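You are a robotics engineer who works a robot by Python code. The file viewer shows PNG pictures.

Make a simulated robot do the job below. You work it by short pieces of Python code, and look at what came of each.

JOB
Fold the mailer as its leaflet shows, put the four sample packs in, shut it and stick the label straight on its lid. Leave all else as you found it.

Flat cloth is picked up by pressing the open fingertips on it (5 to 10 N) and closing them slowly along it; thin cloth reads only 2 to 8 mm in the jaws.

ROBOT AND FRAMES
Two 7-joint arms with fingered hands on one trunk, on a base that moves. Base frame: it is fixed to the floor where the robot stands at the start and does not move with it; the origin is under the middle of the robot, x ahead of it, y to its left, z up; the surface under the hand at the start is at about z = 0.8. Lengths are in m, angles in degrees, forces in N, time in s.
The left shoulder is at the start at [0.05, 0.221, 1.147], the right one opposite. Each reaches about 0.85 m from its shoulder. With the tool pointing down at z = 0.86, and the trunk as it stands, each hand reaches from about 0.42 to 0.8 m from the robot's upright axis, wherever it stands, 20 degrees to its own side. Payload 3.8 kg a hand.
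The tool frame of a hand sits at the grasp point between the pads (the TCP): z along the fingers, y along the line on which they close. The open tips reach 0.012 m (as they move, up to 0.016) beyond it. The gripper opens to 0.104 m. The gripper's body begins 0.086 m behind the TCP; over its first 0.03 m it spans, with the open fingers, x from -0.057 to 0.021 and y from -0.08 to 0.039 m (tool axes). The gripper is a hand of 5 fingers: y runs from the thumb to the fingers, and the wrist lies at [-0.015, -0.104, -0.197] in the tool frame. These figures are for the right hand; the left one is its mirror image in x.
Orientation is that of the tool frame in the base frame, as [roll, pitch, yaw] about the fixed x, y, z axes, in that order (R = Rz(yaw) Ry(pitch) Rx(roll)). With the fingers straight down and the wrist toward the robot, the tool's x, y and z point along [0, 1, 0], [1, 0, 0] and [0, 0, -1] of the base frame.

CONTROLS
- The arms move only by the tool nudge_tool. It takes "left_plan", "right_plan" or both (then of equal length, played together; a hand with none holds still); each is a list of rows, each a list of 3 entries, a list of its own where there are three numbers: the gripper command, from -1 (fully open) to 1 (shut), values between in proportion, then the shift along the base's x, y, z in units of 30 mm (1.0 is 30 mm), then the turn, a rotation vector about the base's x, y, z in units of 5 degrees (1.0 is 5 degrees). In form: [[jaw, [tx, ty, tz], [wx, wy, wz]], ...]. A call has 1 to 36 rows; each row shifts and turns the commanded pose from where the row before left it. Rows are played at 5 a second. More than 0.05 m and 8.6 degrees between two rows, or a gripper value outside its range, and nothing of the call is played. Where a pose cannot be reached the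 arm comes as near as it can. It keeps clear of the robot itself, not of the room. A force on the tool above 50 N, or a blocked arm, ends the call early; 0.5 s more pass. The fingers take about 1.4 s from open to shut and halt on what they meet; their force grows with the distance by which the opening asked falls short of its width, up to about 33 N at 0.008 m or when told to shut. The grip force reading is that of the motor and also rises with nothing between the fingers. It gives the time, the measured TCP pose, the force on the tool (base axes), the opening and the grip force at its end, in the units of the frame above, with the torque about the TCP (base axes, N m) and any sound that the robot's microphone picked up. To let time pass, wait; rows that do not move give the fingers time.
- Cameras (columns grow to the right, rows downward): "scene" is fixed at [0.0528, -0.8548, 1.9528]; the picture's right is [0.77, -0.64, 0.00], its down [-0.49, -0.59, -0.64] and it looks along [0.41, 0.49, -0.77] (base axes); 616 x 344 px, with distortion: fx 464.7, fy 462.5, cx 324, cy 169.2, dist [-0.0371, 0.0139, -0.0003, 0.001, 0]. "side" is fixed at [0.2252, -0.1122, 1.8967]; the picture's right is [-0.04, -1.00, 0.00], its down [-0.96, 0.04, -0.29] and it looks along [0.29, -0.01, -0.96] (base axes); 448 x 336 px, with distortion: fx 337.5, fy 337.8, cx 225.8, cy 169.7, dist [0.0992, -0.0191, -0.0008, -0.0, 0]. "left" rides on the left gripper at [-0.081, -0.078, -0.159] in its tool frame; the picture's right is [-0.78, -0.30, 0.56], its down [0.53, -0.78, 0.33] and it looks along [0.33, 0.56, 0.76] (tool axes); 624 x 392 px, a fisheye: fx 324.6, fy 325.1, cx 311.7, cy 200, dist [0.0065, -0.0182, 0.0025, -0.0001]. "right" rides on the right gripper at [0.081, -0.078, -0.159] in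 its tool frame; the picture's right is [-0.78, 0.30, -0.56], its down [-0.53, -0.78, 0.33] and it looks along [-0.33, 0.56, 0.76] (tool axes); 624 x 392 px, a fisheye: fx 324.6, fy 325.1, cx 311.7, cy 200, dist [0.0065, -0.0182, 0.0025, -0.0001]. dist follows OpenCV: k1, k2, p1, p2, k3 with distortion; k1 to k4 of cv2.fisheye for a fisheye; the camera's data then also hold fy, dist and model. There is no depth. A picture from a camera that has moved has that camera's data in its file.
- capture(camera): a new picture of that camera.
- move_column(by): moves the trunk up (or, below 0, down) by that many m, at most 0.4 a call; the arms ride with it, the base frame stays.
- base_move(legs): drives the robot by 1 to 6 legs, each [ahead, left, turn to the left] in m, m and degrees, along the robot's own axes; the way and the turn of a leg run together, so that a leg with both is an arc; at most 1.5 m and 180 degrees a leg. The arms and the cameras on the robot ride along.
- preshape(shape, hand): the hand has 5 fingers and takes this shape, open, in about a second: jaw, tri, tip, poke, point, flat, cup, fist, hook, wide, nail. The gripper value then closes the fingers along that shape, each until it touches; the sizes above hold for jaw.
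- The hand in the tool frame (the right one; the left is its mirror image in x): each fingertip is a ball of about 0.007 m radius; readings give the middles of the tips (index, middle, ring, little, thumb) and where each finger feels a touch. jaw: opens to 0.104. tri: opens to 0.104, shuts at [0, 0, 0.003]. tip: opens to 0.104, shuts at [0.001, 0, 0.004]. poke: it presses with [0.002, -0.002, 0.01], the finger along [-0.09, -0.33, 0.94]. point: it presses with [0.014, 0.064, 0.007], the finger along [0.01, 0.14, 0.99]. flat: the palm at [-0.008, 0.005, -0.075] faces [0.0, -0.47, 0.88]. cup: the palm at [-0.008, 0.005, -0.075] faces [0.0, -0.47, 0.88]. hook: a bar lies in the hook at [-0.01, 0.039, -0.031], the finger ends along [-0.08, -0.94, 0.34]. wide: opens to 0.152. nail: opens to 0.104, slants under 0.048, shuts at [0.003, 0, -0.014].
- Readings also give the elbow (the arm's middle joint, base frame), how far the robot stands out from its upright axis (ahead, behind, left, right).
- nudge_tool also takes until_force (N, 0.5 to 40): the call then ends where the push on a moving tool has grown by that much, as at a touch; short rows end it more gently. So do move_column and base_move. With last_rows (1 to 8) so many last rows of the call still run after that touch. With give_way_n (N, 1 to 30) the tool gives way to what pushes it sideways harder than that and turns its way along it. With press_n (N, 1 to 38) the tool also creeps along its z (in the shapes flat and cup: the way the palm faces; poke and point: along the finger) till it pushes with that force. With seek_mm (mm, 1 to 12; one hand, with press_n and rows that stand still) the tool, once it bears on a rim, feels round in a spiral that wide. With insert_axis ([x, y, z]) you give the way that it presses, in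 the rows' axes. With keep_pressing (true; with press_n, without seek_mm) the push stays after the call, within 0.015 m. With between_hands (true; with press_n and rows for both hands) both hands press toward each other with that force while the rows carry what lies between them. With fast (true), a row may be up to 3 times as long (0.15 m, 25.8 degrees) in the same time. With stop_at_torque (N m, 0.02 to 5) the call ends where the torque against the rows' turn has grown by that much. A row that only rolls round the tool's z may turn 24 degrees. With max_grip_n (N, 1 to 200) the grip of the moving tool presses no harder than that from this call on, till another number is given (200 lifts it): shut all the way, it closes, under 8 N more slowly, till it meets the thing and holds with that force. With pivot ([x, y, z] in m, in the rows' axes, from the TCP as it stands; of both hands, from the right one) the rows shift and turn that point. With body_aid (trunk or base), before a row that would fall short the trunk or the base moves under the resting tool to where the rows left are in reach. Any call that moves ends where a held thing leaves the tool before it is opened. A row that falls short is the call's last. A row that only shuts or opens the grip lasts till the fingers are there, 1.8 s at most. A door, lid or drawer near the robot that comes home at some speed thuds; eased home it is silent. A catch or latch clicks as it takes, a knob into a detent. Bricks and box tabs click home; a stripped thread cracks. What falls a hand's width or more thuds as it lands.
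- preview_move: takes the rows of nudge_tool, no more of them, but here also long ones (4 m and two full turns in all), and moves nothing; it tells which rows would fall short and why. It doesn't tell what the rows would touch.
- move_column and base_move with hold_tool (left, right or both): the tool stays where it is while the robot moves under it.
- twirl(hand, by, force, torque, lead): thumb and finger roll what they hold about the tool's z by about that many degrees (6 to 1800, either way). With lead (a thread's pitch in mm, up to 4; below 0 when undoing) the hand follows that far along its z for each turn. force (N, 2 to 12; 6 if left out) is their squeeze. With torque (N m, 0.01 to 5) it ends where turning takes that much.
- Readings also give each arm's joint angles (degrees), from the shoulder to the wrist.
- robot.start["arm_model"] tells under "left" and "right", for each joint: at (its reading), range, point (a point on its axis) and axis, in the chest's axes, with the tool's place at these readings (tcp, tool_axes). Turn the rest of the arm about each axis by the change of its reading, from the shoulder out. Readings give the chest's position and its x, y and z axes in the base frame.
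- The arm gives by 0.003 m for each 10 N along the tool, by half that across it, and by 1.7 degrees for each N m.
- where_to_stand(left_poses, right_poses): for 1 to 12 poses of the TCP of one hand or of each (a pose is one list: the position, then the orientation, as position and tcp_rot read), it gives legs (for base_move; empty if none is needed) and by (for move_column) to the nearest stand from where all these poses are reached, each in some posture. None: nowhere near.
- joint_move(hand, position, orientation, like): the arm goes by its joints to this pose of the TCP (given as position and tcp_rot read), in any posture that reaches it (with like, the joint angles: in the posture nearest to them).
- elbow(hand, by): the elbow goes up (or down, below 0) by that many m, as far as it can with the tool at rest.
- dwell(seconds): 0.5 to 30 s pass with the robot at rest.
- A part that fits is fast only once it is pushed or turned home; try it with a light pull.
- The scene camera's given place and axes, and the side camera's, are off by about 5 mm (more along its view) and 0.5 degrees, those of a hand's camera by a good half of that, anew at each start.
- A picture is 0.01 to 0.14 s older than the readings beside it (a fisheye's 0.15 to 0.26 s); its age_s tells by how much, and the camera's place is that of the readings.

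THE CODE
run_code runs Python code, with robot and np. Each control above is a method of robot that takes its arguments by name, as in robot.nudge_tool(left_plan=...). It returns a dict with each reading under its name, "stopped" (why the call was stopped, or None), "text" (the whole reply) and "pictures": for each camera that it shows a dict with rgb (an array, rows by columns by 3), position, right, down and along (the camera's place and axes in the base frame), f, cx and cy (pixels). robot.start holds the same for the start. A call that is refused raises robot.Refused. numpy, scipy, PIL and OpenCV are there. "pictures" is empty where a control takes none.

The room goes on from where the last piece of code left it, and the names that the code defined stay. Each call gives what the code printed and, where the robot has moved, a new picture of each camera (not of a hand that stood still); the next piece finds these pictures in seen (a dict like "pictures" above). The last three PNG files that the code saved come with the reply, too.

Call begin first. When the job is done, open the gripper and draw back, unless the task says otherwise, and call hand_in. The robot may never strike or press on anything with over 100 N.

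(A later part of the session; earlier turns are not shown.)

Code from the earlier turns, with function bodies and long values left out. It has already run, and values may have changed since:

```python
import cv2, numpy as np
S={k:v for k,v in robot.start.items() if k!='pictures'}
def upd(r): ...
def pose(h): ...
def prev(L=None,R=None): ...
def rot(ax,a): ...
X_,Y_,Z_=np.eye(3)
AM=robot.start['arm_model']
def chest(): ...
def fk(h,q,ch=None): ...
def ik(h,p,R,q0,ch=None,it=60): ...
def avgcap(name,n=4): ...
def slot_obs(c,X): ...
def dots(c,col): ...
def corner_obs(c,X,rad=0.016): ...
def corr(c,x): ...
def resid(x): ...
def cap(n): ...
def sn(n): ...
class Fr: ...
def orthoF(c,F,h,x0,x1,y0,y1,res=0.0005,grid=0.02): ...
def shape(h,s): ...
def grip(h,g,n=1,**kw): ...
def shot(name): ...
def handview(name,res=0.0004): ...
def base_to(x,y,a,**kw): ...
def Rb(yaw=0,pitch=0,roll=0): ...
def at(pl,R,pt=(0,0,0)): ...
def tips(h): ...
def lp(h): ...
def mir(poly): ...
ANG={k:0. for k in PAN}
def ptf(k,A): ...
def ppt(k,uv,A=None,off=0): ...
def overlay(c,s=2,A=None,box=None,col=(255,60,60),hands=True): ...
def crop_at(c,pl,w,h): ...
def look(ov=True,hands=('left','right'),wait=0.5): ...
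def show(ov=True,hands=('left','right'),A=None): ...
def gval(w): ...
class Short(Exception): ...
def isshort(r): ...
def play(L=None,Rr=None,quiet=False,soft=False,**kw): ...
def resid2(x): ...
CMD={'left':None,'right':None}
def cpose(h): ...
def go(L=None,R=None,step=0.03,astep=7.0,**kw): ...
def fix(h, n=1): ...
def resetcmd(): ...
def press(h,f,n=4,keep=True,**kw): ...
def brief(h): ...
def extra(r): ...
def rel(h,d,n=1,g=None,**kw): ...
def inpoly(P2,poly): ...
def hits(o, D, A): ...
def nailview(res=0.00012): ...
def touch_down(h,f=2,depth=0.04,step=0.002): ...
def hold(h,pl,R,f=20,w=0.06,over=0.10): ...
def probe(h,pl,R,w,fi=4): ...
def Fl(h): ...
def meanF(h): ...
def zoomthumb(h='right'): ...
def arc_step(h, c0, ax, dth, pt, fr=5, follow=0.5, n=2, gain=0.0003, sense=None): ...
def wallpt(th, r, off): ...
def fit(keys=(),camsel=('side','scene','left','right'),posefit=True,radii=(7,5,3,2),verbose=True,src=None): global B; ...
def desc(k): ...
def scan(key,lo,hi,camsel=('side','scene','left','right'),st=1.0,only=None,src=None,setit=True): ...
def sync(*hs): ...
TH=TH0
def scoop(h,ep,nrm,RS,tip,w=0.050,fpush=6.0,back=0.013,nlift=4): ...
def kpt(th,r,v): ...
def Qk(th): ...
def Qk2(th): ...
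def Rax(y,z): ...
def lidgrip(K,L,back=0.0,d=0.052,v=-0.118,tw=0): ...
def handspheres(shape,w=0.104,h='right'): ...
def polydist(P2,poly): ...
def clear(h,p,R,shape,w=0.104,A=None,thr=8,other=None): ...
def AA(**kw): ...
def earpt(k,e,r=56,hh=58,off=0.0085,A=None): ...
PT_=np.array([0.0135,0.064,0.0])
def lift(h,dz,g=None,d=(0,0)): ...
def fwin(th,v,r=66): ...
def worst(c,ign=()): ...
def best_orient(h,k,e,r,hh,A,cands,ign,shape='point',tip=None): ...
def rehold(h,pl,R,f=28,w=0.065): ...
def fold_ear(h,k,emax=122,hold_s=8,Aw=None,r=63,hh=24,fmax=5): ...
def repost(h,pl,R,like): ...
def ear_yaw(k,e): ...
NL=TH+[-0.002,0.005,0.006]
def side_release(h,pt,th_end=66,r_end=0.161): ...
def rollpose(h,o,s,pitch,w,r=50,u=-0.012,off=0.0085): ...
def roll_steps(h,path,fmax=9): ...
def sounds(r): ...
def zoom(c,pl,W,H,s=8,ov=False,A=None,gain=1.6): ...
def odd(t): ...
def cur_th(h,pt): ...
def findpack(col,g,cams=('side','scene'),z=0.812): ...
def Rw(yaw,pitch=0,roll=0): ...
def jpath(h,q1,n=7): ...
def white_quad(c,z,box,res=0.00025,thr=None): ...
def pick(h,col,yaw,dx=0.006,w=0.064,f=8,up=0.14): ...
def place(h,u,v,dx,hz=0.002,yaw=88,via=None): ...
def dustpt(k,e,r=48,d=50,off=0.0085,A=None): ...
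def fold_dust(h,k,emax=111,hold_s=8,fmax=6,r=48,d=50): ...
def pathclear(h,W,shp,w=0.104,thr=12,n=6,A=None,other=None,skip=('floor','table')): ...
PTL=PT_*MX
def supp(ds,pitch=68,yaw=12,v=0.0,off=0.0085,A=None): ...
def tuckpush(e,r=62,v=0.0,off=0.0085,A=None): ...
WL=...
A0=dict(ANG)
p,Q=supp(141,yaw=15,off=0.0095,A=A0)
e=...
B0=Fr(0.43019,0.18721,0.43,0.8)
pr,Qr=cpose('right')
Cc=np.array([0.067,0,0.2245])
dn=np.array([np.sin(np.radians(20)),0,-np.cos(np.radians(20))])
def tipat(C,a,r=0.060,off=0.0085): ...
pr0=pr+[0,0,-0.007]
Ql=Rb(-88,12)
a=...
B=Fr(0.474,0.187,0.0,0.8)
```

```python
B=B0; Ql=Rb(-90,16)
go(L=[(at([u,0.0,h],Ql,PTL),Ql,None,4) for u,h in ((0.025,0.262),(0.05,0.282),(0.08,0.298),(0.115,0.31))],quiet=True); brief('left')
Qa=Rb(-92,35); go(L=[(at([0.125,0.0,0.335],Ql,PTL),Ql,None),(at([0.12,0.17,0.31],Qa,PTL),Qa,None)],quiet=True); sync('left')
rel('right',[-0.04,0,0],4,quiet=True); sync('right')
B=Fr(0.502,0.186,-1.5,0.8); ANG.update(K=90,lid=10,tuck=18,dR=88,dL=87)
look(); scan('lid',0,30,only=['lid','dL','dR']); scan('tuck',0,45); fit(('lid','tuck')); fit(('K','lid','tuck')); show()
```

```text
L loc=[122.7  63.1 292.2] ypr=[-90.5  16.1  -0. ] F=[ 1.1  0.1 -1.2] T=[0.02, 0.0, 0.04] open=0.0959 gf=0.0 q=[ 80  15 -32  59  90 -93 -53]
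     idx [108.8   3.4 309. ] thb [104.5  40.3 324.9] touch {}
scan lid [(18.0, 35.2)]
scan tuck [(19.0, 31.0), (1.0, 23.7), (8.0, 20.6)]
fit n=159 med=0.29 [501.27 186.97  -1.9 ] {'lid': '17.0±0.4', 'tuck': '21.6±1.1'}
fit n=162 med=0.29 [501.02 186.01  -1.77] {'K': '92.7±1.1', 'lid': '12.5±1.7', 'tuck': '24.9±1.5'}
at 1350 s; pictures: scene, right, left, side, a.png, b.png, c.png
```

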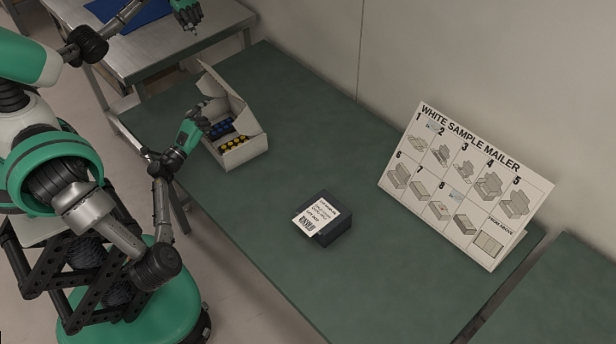

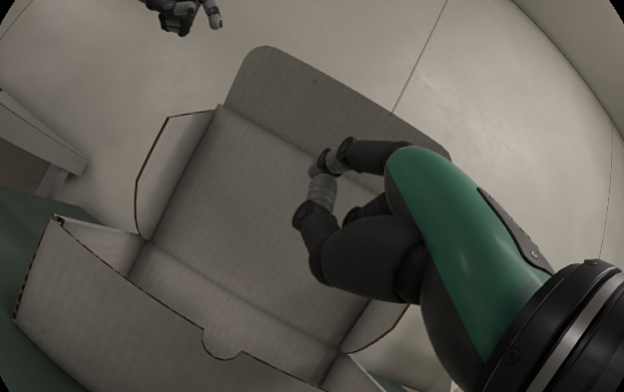

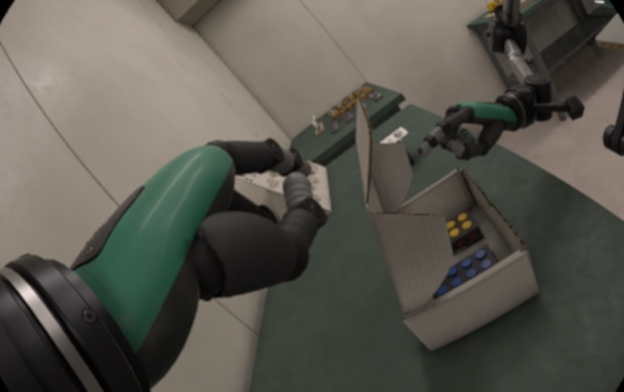

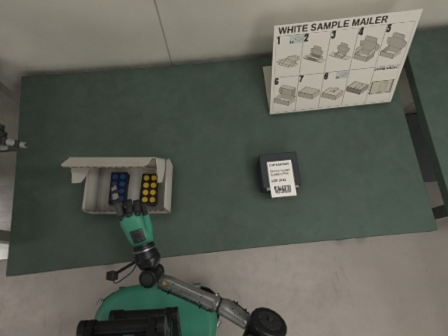

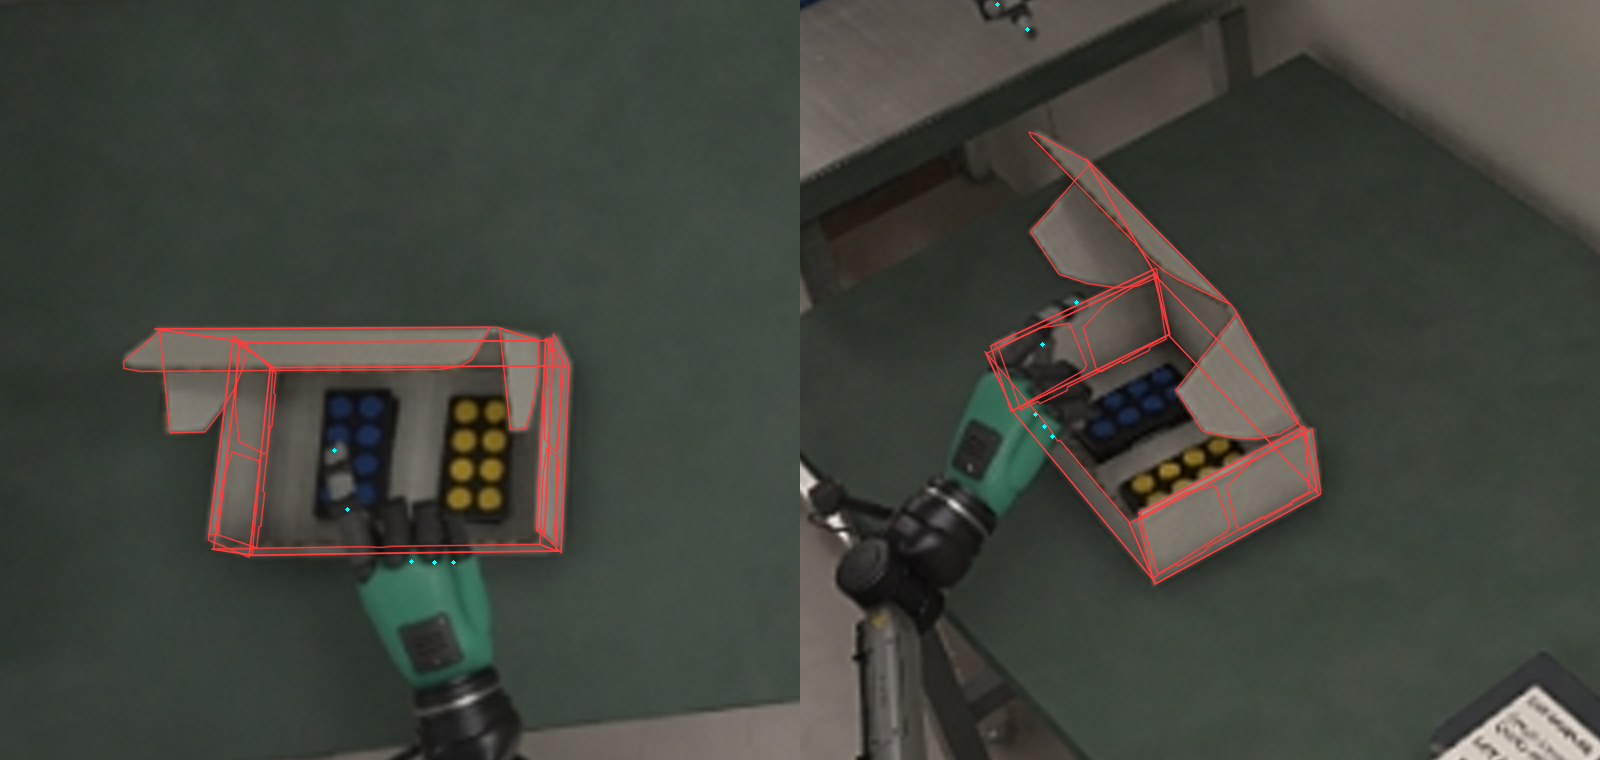

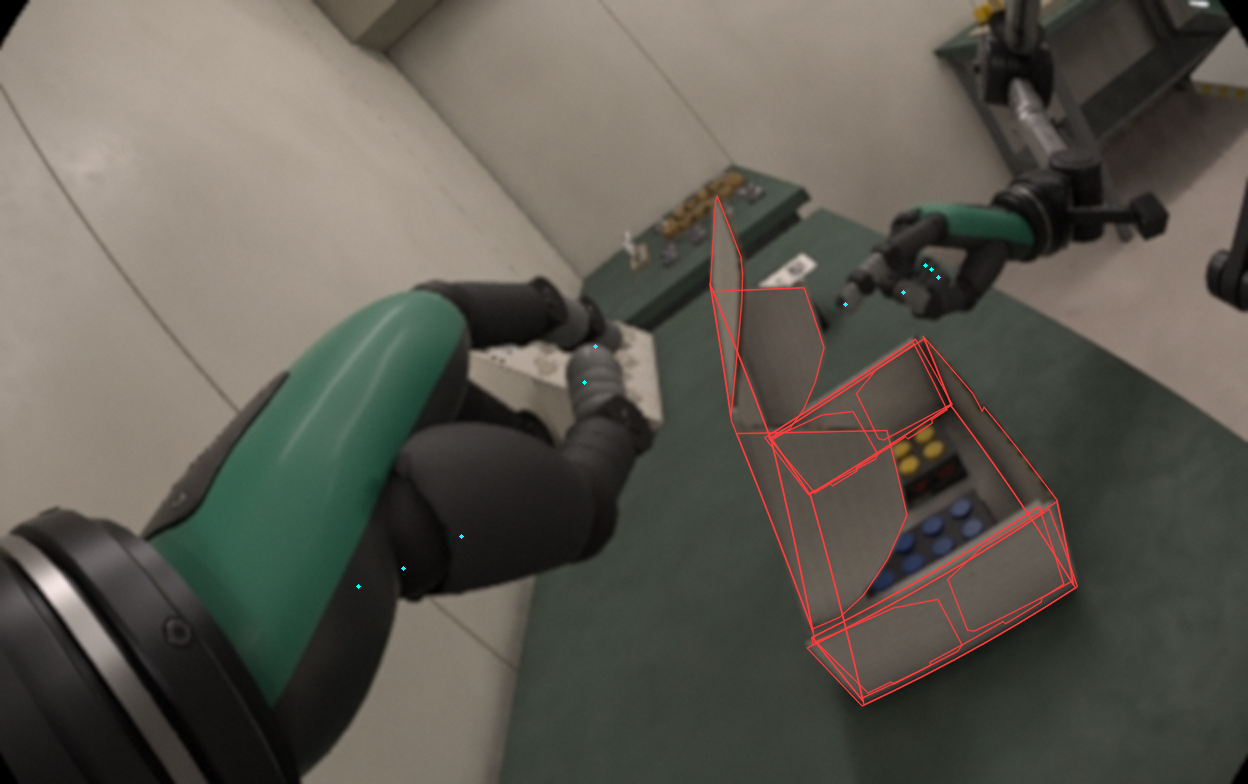

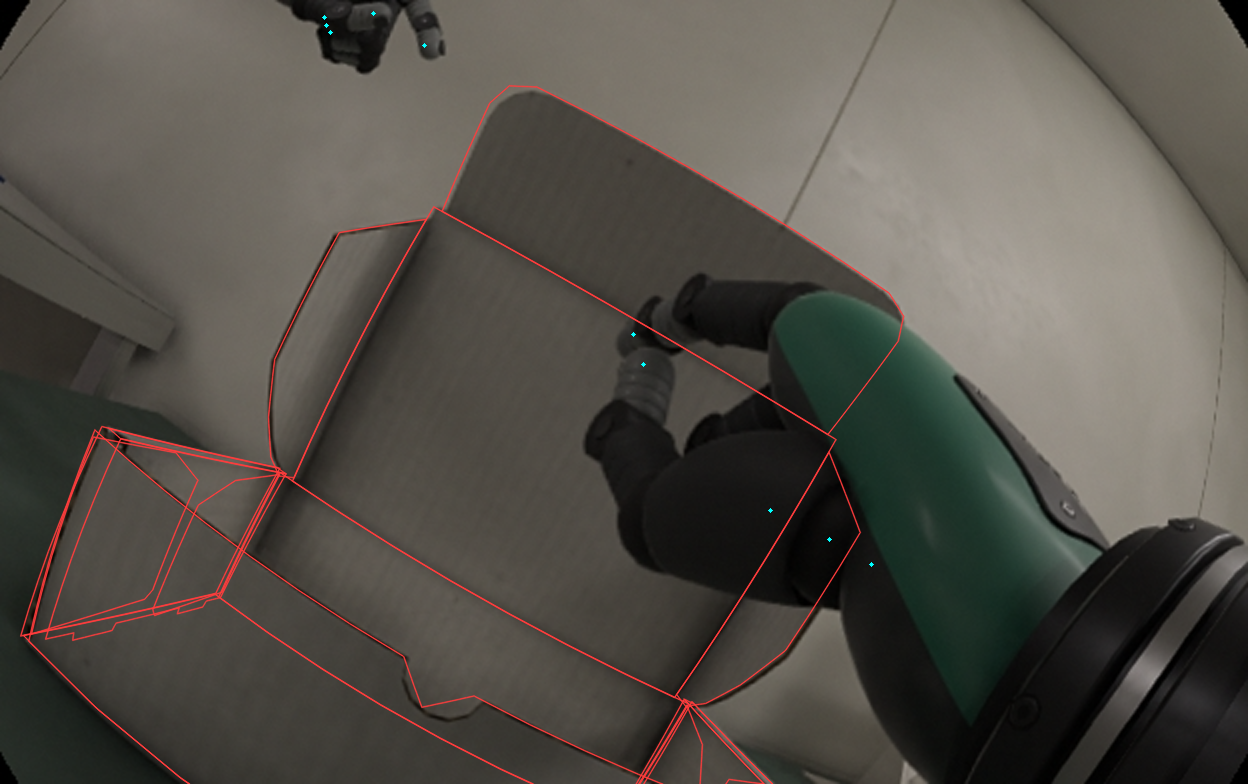

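```python
print(PT_,PTL,TH,NL)
look(ov=False)
```

```text
[0.0135 0.064  0.    ] [-0.0135  0.064   0.    ] [ 0.001  -0.0331 -0.0137] [-0.001  -0.0281 -0.0077]
at 1351 s; pictures: scene, side, a.png, b.png, c.png
```

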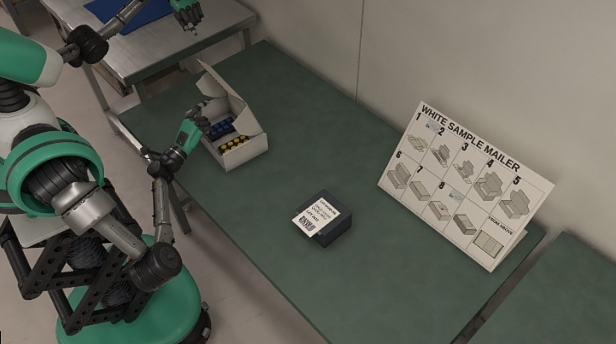

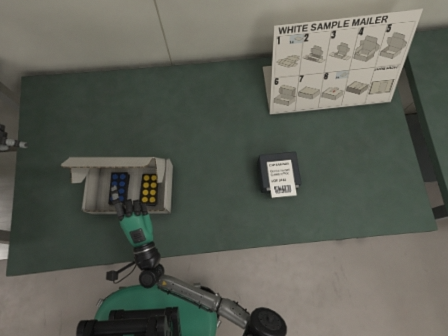

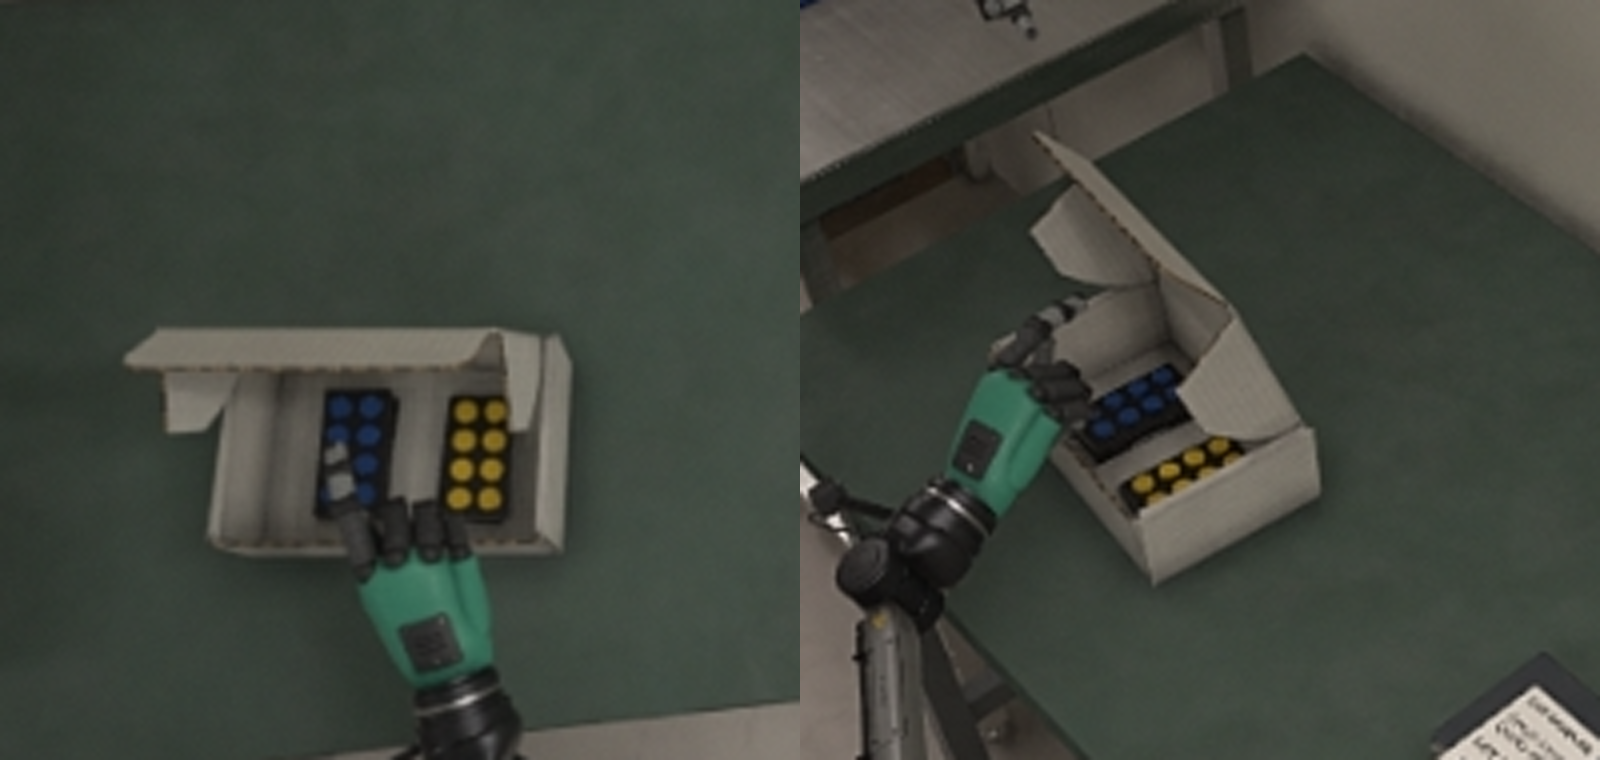

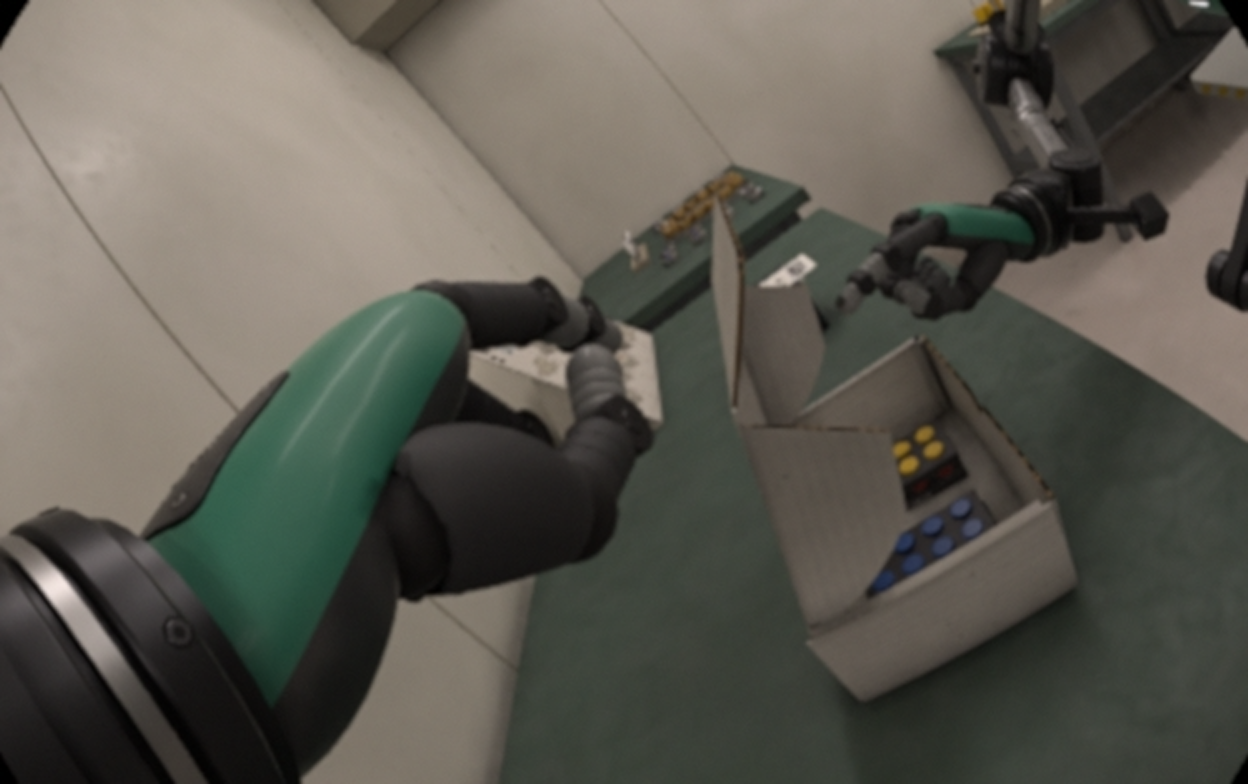

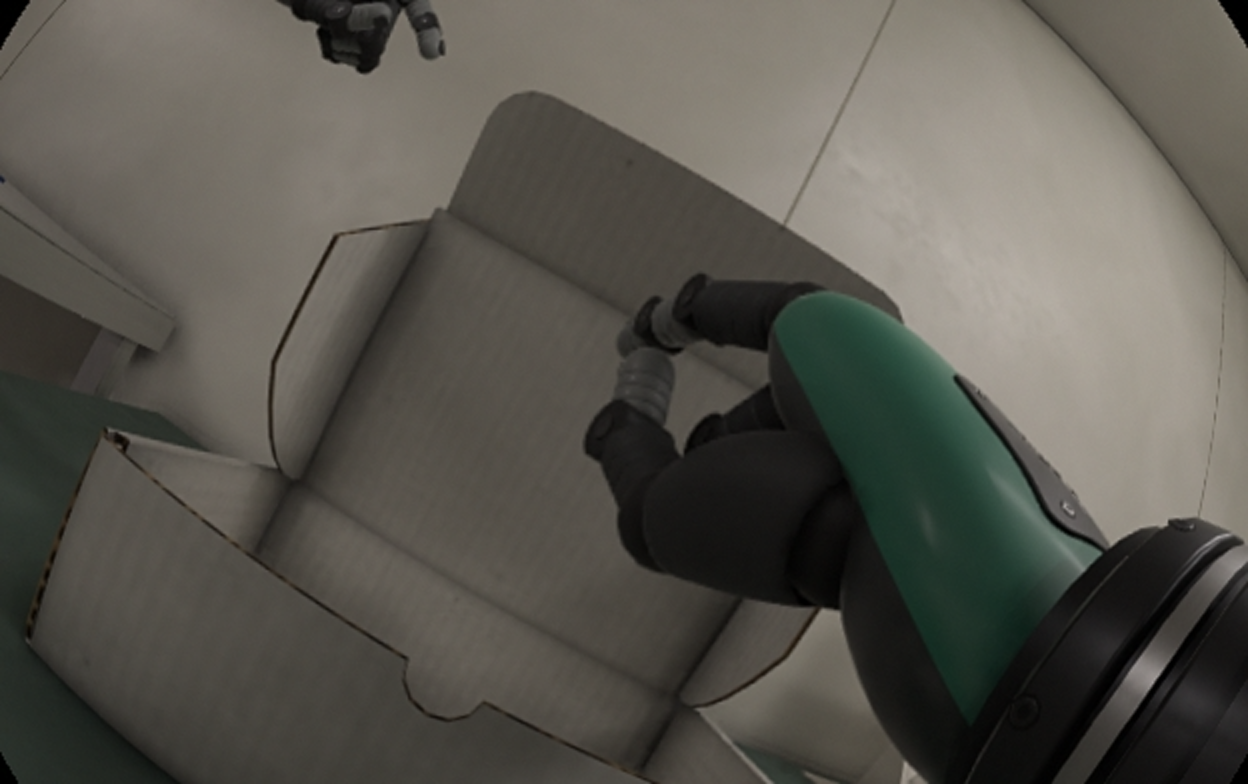

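```python
def chfor(x,y,a,dz=0):
    c,C=chest(); x0,y0,a0=S['robot x, y, heading']; Rz=rot(Z_,a-a0).as_matrix()
    return np.array([x,y,dz])+Rz@(c-[x0,y0,0]),Rz@C
def back(u=0.088,v=0.0,h=0.055,yaw=-95,pitch=30,roll=0):
    Q=Rb(yaw,pitch,roll); return at([u,v,h],Q,PTL),Q
for yaw,pitch,roll in[(-90,30,0),(-90,30,10),(-90,30,-10),(-90,20,15),(-90,20,-15),(-95,30,0),(-100,30,0),(-85,15,20),(-85,15,-20),(-80,10,25),(-80,10,-25)]:
    p,Q=back(0.089,0,0.055,yaw,pitch,roll)
    print(yaw,pitch,roll,'wrist',np.round(p+Q.apply([0.015,-0.104,-0.197]),3),clear('left',p,Q,'point',thr=14,A=AA(K=90,lid=10)))
```

```text
-90 30 0 wrist [0.626 0.426 0.942] {'i-K': 2, 'itip-K': 2, 'T-K': -3, 'Ttip-K': -3, 'palm-lid': 7, 'i-lid': 3, 'itip-lid': 7, 'T-lid': 1, 'Ttip-lid': 9, 'T-eKL': 0, 'T-oL': -1, 'T-sL': 3, 'T-iL': 3, 'palm-dL': 7, 'T-dL': 2}
-90 30 10 wrist [0.591 0.428 0.943] {'palm-K': 10, 'i-K': -3, 'itip-K': 0, 'T-K': -14, 'Ttip-K': -7, 'palm-lid': -11, 'm-lid': 13, 'i-lid': -6, 'itip-lid': 5, 'T-lid': -10, 'Ttip-lid': 9, 'palm-eKL': 11, 'T-eKL': -13, 'palm-oL': 9, 'T-oL': -15, 'palm-sL': 9, 'T-sL': -11, 'palm-iL': 10, 'T-iL': -11, 'palm-dL': -11, 'T-dL': -9}
-90 30 -10 wrist [0.66  0.421 0.935] {'i-K': 6, 'itip-K': 2, 'T-K': 2, 'Ttip-K': 2, 'i-lid': 8, 'itip-lid': 9, 'T-lid': 13, 'Ttip-lid': 11, 'T-eKL': 13, 'T-oL': 13, 'T-dL': 14}
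-90 20 15 wrist [0.573 0.409 0.983] {'mtip-K': 12, 'i-K': -5, 'itip-K': -1, 'T-K': -9, 'Ttip-K': -8, 'palm-lid': -17, 'm-lid': 7, 'mtip-lid': 12, 'i-lid': -10, 'itip-lid': 3, 'T-lid': -16, 'Ttip-lid': 3, 'T-eKL': 3, 'T-oL': 4, 'T-sL': 0, 'T-iL': 0, 'palm-dL': -15, 'T-dL': -16}
-90 20 -15 wrist [0.675 0.401 0.969] {'i-K': 7, 'itip-K': 2, 'T-K': 4, 'Ttip-K': 4, 'i-lid': 9, 'itip-lid': 10, 'T-lid': 11, 'Ttip-lid': 8}
-95 30 0 wrist [0.647 0.422 0.942] {'i-K': 4, 'itip-K': 2, 'T-K': 2, 'Ttip-K': 2, 'i-lid': 4, 'itip-lid': 7, 'T-lid': 10, 'Ttip-lid': 10, 'T-eKL': 10, 'T-oL': 10, 'T-sL': 13, 'T-iL': 13, 'T-dL': 11}
-100 30 0 wrist [0.668 0.416 0.942] {'i-K': 4, 'itip-K': 2, 'T-K': 7, 'Ttip-K': 5, 'i-lid': 6, 'itip-lid': 8, 'Ttip-lid': 12}
-85 15 20 wrist [0.537 0.393 1.   ] {'m-K': 6, 'mtip-K': 4, 'i-K': -7, 'itip-K': -3, 'T-K': -2, 'Ttip-K': -2, 'palm-lid': -16, 'm-lid': -4, 'mtip-lid': 2, 'i-lid': -8, 'itip-lid': 2, 'T-lid': -4, 'Ttip-lid': 2, 'T-eKL': 14, 'T-oL': 14, 'T-sL': 10, 'T-iL': 10, 'palm-dL': -17, 'wrist-dL': 14, 'T-dL': -18}
-85 15 -20 wrist [0.672 0.396 0.981] {'i-K': 8, 'itip-K': 3, 'T-K': 1, 'Ttip-K': 1, 'i-lid': 10, 'itip-lid': 11, 'T-lid': 6, 'Ttip-lid': 5}
-80 10 25 wrist [0.505 0.372 1.014] {'m-K': 0, 'mtip-K': 0, 'i-K': -8, 'itip-K': -4, 'T-K': 5, 'Ttip-K': 3, 'palm-lid': -17, 'wrist-lid': 13, 'm-lid': -10, 'mtip-lid': -8, 'r-lid': 4, 'rtip-lid': 6, 'i-lid': -6, 'itip-lid': 2, 'T-lid': 9, 'Ttip-lid': 5, 'palm-dL': -18, 'wrist-dL': -4, 'T-dL': -7}
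-80 10 -25 wrist [0.67  0.391 0.99 ] {'i-K': 9, 'itip-K': 2, 'T-K': -1, 'Ttip-K': -1, 'i-lid': 11, 'itip-lid': 12, 'T-lid': 1, 'Ttip-lid': 2}
at 1351 s; pictures: none, as the robot has not moved
```

```python
def pinch(phi,t,pitch,yaw=0,r=60,v=0.0,spin=0):
    A=AA(K=90,lid=phi,tuck=t); Q=Rb(yaw,pitch)*rot(Y_,spin)
    return at(ppt('tuck',[310+r,v*1000],A,0),Q,[-0.002,0,0.003]),Q
def corner(phi,t,pitch,r=48,v=0.0,w=0.056,yaw=0):
    A=AA(K=90,lid=phi,tuck=t); Q=Rb(yaw,pitch)
    return at(ppt('tuck',[310+r,v*1000],A,-0.0085),Q,[0,-0.007-w/2,0.002]),Q
def best(h,p,R,ch,q0s):
    rg=np.array(AM[h]['range']); b=None
    for q0 in q0s:
        q,e=ik(h,p,R,q0,ch)
        m=np.min(np.minimum(q-rg[:,0],rg[:,1]-q))
        sc=(e<1e-3)*100+m-e*1000
        if b is None or sc>b[0]: b=(sc,q,e,m)
    return b
qR=[[30,40,-30,110,30,-90,40],[23,45,-63,122,-76,-52,105],[0,30,-10,120,-20,-40,40],[-10,20,0,120,0,-30,45]]
qL=[[75,26,-19,43,104,-104,-74],[60,40,30,50,90,-80,-40]]
print(np.round(B.R.inv().apply(pinch(12,25,40,spin=20)[1].apply([0,0,1])),2))
for bx,by,ba,dz in[(0.03,0.214,0,0),(0.0,0.214,-20,-0.05),(0.0,0.26,-20,-0.05),(-0.02,0.26,-25,-0.08),(0.02,0.25,-15,-0.05)]:
    ch=chfor(bx,by,ba,dz); print('base',bx,by,ba,dz)
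    b=best('left',*back(0.088,0,0.055,-97,30),ch,qL); print('  L',np.round(b[1]),round(b[2],4),np.round(fk('left',b[1],ch)[2][3],2))
    for nm,(p,Q) in[('p0',pinch(12,25,45)),('p1',pinch(12,60,70)),('p2',pinch(12,92,88)),('c0',corner(35,90,0)),('c1',corner(65,100,29)),('c2',corner(90,90,54))]:
        b=best('right',p,Q,ch,qR); pts=fk('right',b[1],ch)[2]; print('  R',nm,np.round(b[1]),round(b[2],4),'elb',np.round(pts[3],2),'wr',np.round(pts[6],2),round(np.hypot(pts[6][0]-bx,pts[6][1]-by),2))
```

```text
[ 0.6   0.34 -0.72]
base 0.03 0.214 0 0
  L [  64.    5.  -29.   25.   95.  -87. -100.] 0.0001 [0.34 0.45 1.03]
  R p0 [ 49.  23. -58. 136. -23. -97.  55.] 0.0 elb [ 0.28 -0.1   0.97] wr [0.35 0.18 1.14] 0.32
  R p1 [ 25.  27. -62. 133. -70. -72.  70.] 0.0 elb [ 0.17 -0.12  0.91] wr [0.32 0.18 1.03] 0.29
  R p2 [  17.   26.  -61.  118. -103.  -66.   96.] 0.0 elb [ 0.14 -0.11  0.9 ] wr [0.33 0.18 0.95] 0.3
  R c0 [  61.   24.  -54.  123.   30. -112.   65.] 0.0001 elb [ 0.31 -0.1   1.02] wr [0.41 0.17 1.14] 0.38
  R c1 [ 23.  25. -59. 136. -32. -91.  58.] 0.0 elb [ 0.17 -0.11  0.9 ] wr [0.31 0.18 1.02] 0.28
  R c2 [ 11.  30. -69. 121. -76. -74.  86.] 0.0 elb [ 0.11 -0.13  0.9 ] wr [0.27 0.18 0.89] 0.24
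base 0.0 0.214 -20 -0.05
  L [ 44.  34. -14.  62. 102. -86. -82.] 0.0 [0.33 0.49 0.93]
  R p0 [ 64.   2. -62. 116. -11. -86.  53.] 0.0 elb [ 0.21 -0.08  0.96] wr [0.35 0.18 1.14] 0.35
  R p1 [ 43.   9. -69. 119. -54. -64.  66.] 0.0 elb [ 0.13 -0.09  0.88] wr [0.32 0.18 1.03] 0.32
  R p2 [ 35.  10. -71. 107. -92. -56.  96.] 0.0 elb [ 0.1  -0.08  0.86] wr [0.33 0.18 0.95] 0.33
  R c0 [  67.   -7.  -52.   98.   23. -108.   46.] 0.0002 elb [ 0.23 -0.04  0.98] wr [0.41 0.17 1.14] 0.41
  R c1 [ 44.   8. -68. 122. -15. -88.  54.] 0.0 elb [ 0.14 -0.09  0.89] wr [0.31 0.18 1.02] 0.31
  R c2 [ 22.  16. -73. 116. -63. -60.  74.] 0.0 elb [ 0.03 -0.09  0.84] wr [0.27 0.18 0.89] 0.27
base 0.0 0.26 -20 -0.05
  L [ 46.  29. -17.  62.  99. -82. -80.] 0.0 [0.34 0.52 0.93]
  R p0 [ 58.   7. -55. 121. -10. -83.  47.] 0.0 elb [ 0.19 -0.06  0.94] wr [0.35 0.18 1.14] 0.36
  R p1 [ 38.  15. -63. 124. -52. -58.  65.] 0.0 elb [ 0.1  -0.07  0.87] wr [0.32 0.18 1.03] 0.33
  R p2 [ 25.  14. -60. 112. -98. -45. 100.] 0.0 elb [ 0.05 -0.04  0.84] wr [0.33 0.18 0.95] 0.34
  R c0 [  67.    1.  -50.  102.   28. -107.   45.] 0.0 elb [ 0.22 -0.04  0.98] wr [0.41 0.17 1.14] 0.42
  R c1 [ 41.  15. -62. 127. -12. -84.  50.] 0.0 elb [ 0.11 -0.07  0.88] wr [0.31 0.18 1.02] 0.32
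  R c2 [ 14.  20. -62. 120. -62. -51.  71.] 0.0 elb [-0.01 -0.05  0.83] wr [0.27 0.18 0.89] 0.28
base -0.02 0.26 -25 -0.08
  L [ 45.  35. -13.  64. 102. -84. -77.] 0.0 [0.34 0.52 0.91]
  R p0 [ 67.   2. -57. 112.  -3. -80.  49.] 0.0 elb [ 0.17 -0.06  0.95] wr [0.35 0.18 1.14] 0.38
  R p1 [ 47.   9. -64. 118. -44. -57.  64.] 0.0 elb [ 0.1  -0.06  0.87] wr [0.32 0.18 1.03] 0.35
  R p2 [ 40.  11. -68. 107. -86. -50.  97.] 0.0 elb [ 0.07 -0.06  0.84] wr [0.33 0.18 0.95] 0.36
  R c0 [  74.   -7.  -50.   91.   30. -104.   41.] 0.0 elb [ 0.2  -0.02  0.99] wr [0.41 0.17 1.14] 0.44
  R c1 [ 49.   8. -62. 120.  -6. -84.  49.] 0.0 elb [ 0.11 -0.06  0.87] wr [0.31 0.18 1.02] 0.34
  R c2 [ 28.  18. -69. 118. -52. -55.  70.] 0.0 elb [ 0.01 -0.06  0.82] wr [0.27 0.18 0.89] 0.3
base 0.02 0.25 -15 -0.05
  L [ 47.  26. -20.  63.  98. -83. -79.] 0.0 [0.34 0.52 0.93]
  R p0 [ 54.   9. -53. 128. -13. -89.  46.] 0.0 elb [ 0.22 -0.06  0.93] wr [0.35 0.18 1.14] 0.34
  R p1 [  7.  -2. -46. 130. -59. -37.  41.] 0.0 elb [0.04 0.05 0.82] wr [0.32 0.18 1.03] 0.31
  R p2 [ 31.  22. -68. 118. -91. -59.  95.] 0.0 elb [ 0.11 -0.09  0.86] wr [0.33 0.18 0.95] 0.32
  R c0 [  64.    5.  -48.  110.   26. -113.   48.] 0.0 elb [ 0.26 -0.04  0.97] wr [0.41 0.17 1.14] 0.4
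  R c1 [ 39.  19. -62. 133. -16. -89.  53.] 0.0 elb [ 0.15 -0.08  0.88] wr [0.31 0.18 1.02] 0.3
  R c2 [ 11.  24. -63. 125. -67. -57.  73.] 0.0 elb [ 0.02 -0.08  0.84] wr [0.27 0.18 0.89] 0.26
at 1351 s; pictures: none, as the robot has not moved
```

```python
CMD['left']=None;CMD['right']=None
p,Q=pose('right')
Q1=Rb(10,45); p1=np.array([0.41,0.13,1.07])
W=[(p+[-0.01,-0.03,0.04],Q,None),(p1,Q1,None)]
print(pathclear('right',W,'point'))
x=prev(R=W)
go(R=W)
shape('right','jaw')
```

```text
{}
right hand would fall short: row 2 (row 2: joint 4 at its end (1 is at the shoulder); short by 0.052 m and 13.0 degrees; the last pose is in reach with the trunk moved by 0.1 m; with body_aid the robot looks for a place from which the rows are in reach)
right fingertips at the last pose, as now bent (base frame): [[0.452, 0.15, 1.113], [0.367, 0.114, 1.105], [0.363, 0.099, 1.108], [0.362, 0.086, 1.11], [0.41, 0.149, 1.11]]
  extra {'right hand out of reach, approached as far as the arm can': 'row 4 (row 4: joint 4 at its end (1 is at the shoulder); short by 0.003 m and 1.0 degrees)'}
  R loc=[-78.3 -55.3 217.3] ypr=[13.7 57.1  0.4] F=[-0.4 -0.   0.5] T=[0.01, 0.02, 0.0] open=0.0957 gf=0.0 q=[ 29  55 -55 144 -40 -60  80]
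     idx [-49.  -34.8 269.8] thb [-88.5 -39.4 258.7] touch {}
Traceback (most recent call last):
  File "code117", line 7, in <module>
    go(R=W)
    ~~^^^^^
  File "code17", line 32, in go
    r=play(rows['left'],rows['right'],**kw)
  File "code16", line 26, in play
    if isshort(r) and not soft: raise Short()
                                ^^^^^^^^^^^^^
Short
at 1352 s; pictures: scene, right, side
```

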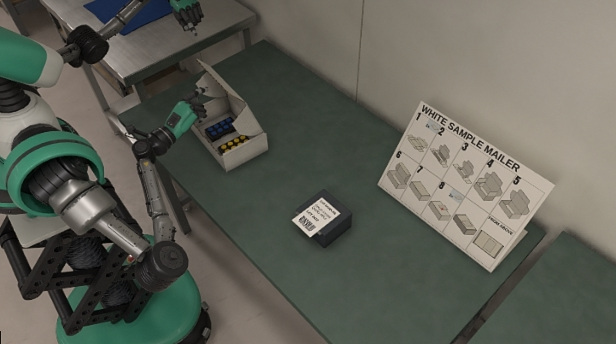

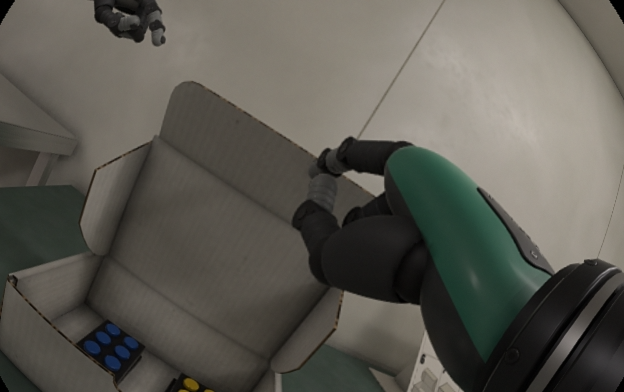

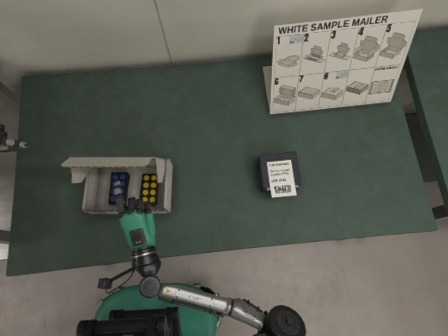

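```python
CMD['right']=None
p,Q=pose('right')
W=[(p+[0,0.06,0.0],Rb(0,55),None),(p+[0.0,0.06,0.08],Rb(0,50),None),(np.array([0.46,0.18,1.15]),Rb(0,45),None)]
print(pathclear('right',W,'point',thr=25,other=('point',0.1)))
x=prev(R=W)
if 'would fall short' not in x['text']:
    go(R=W); shape('right','jaw')
```

```text
{'itip-tuck': 23}
every row is in reach
right fingertips at the last pose, as now bent (base frame): [[0.504, 0.193, 1.197], [0.415, 0.173, 1.188], [0.409, 0.158, 1.191], [0.405, 0.146, 1.193], [0.464, 0.199, 1.194]]
  R loc=[-41.7  -4.9 351.7] ypr=[-0.2 44.9  0.4] F=[-0.2 -0.7  0. ] T=[-0.02, -0.03, 0.01] open=0.0957 gf=0.0 q=[ 50  10 -43 133 -21 -98  38]
     idx [  2.1   7.8 396. ] thb [-38.8  12.9 393.5] touch {}
right jaw 0.0974 [[0.006, 0.0582, 0.0033], [-0.0103, 0.0531, 0.0051], [-0.027, 0.0547, 0.0013], [-0.0442, 0.0482, -0.0143], [0.0017, -0.0547, 0.0031]]
at 1355 s; pictures: scene, right, side
```

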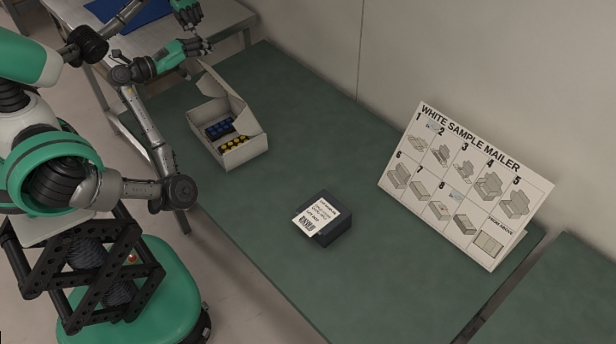

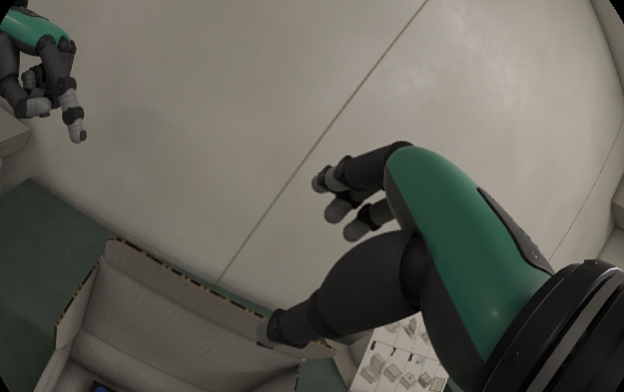

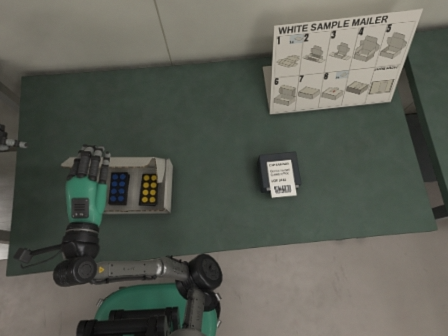

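```python
base_to(0.0,0.22,-16,hold_tool='both')
CMD['left']=None;CMD['right']=None
brief('left');brief('right')
print(S['chest position'])
W=[(*back(0.125,0.06,0.25,-97,30),None),(*back(0.115,0.0,0.10,-97,30),None),(*back(0.10,0,0.055,-97,30),None),(*back(0.086,0,0.055,-97,30),None)]
print(pathclear('left',W,'point',thr=15,other=('jaw',0.1)))
x=prev(L=W)
```

```text
base [0.0099, 0.212, -15.7]
  L loc=[ 49.8 231.8 274.2] ypr=[-89.7  34.9  -0.2] F=[-0.1  0.8 -0.4] T=[-0.01, -0.02, -0.01] open=0.0000 gf=0.0 q=[ 39  52   6  80 119 -98 -61]
     idx [ 37.6 180.5 310.6] thb [ 31.9 222.3 313.9] touch {}
  R loc=[-41.5  -2.7 351. ] ypr=[ 0.5 45.1 -0.3] F=[0.8 0.1 0. ] T=[-0.02, 0.01, 0.02] open=0.0979 gf=0.1 q=[ 53  -1 -55 129 -20 -96  40]
     idx [  0.7   3.8 389.4] thb [-82.1  -3.4 306.9] touch {}
[0.0107, 0.2124, 1.1686]
{'itip-K': 2, 'Ttip-K': 3, 'i-K': 4, 'T-K': 3, 'i-lid': 5, 'itip-lid': 8, 'Ttip-lid': 11, 'T-oL': 11, 'T-lid': 14, 'T-eKL': 15, 'T-sL': 14, 'T-iL': 14}
every row is in reach
left fingertips at the last pose, as now bent (base frame): [[0.588, 0.184, 0.854], [0.624, 0.269, 0.868], [0.64, 0.272, 0.872], [0.652, 0.272, 0.875], [0.589, 0.226, 0.861]]
at 1358 s; pictures: scene, left, side
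```

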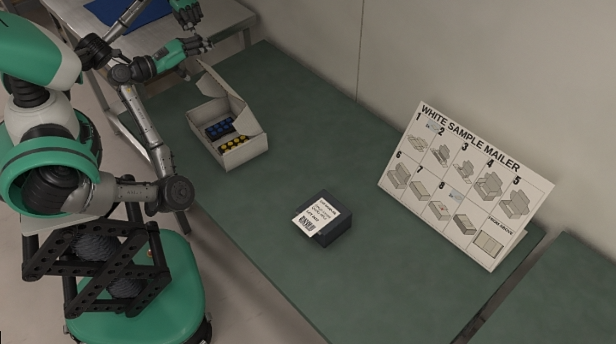

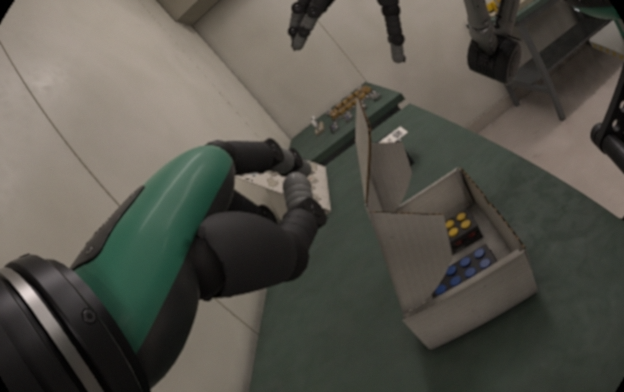

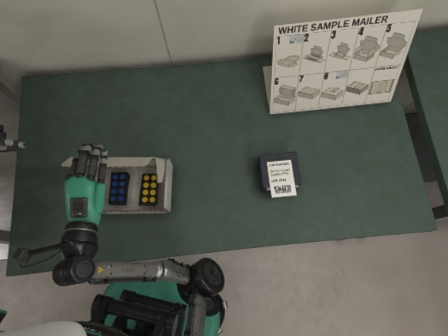

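```python
W=[(*back(0.11,0.17,0.30,-95,32),None),(*back(0.125,0.06,0.22,-97,30),None),(*back(0.115,0.0,0.10,-97,30),None),(*back(0.097,0,0.055,-97,30),None)]
go(L=W,step=0.025)
fix('left')
look()
```

```text
L loc=[119.5  54.3  23.7] ypr=[-97.1  30.3   0.3] F=[ 0.2  0.3 -0.5] T=[-0.02, 0.0, -0.04] open=0.0000 gf=0.0 q=[ 52  25 -20  43  99 -86 -94]
     idx [100.4   2.2  55.8] thb [99.4 42.8 61.8] touch {}
  L loc=[116.4  53.1  23. ] ypr=[-96.7  29.9  -0.2] F=[0.  0.  0.1] T=[0.04, 0.02, -0.01] open=0.0000 gf=0.1 q=[ 52  25 -20  43  99 -86 -93]
     idx [97.6  0.7 54.8] thb [97.  41.5 61.7] touch {}
at 1364 s; pictures: scene, left, side, a.png, b.png, c.png
```

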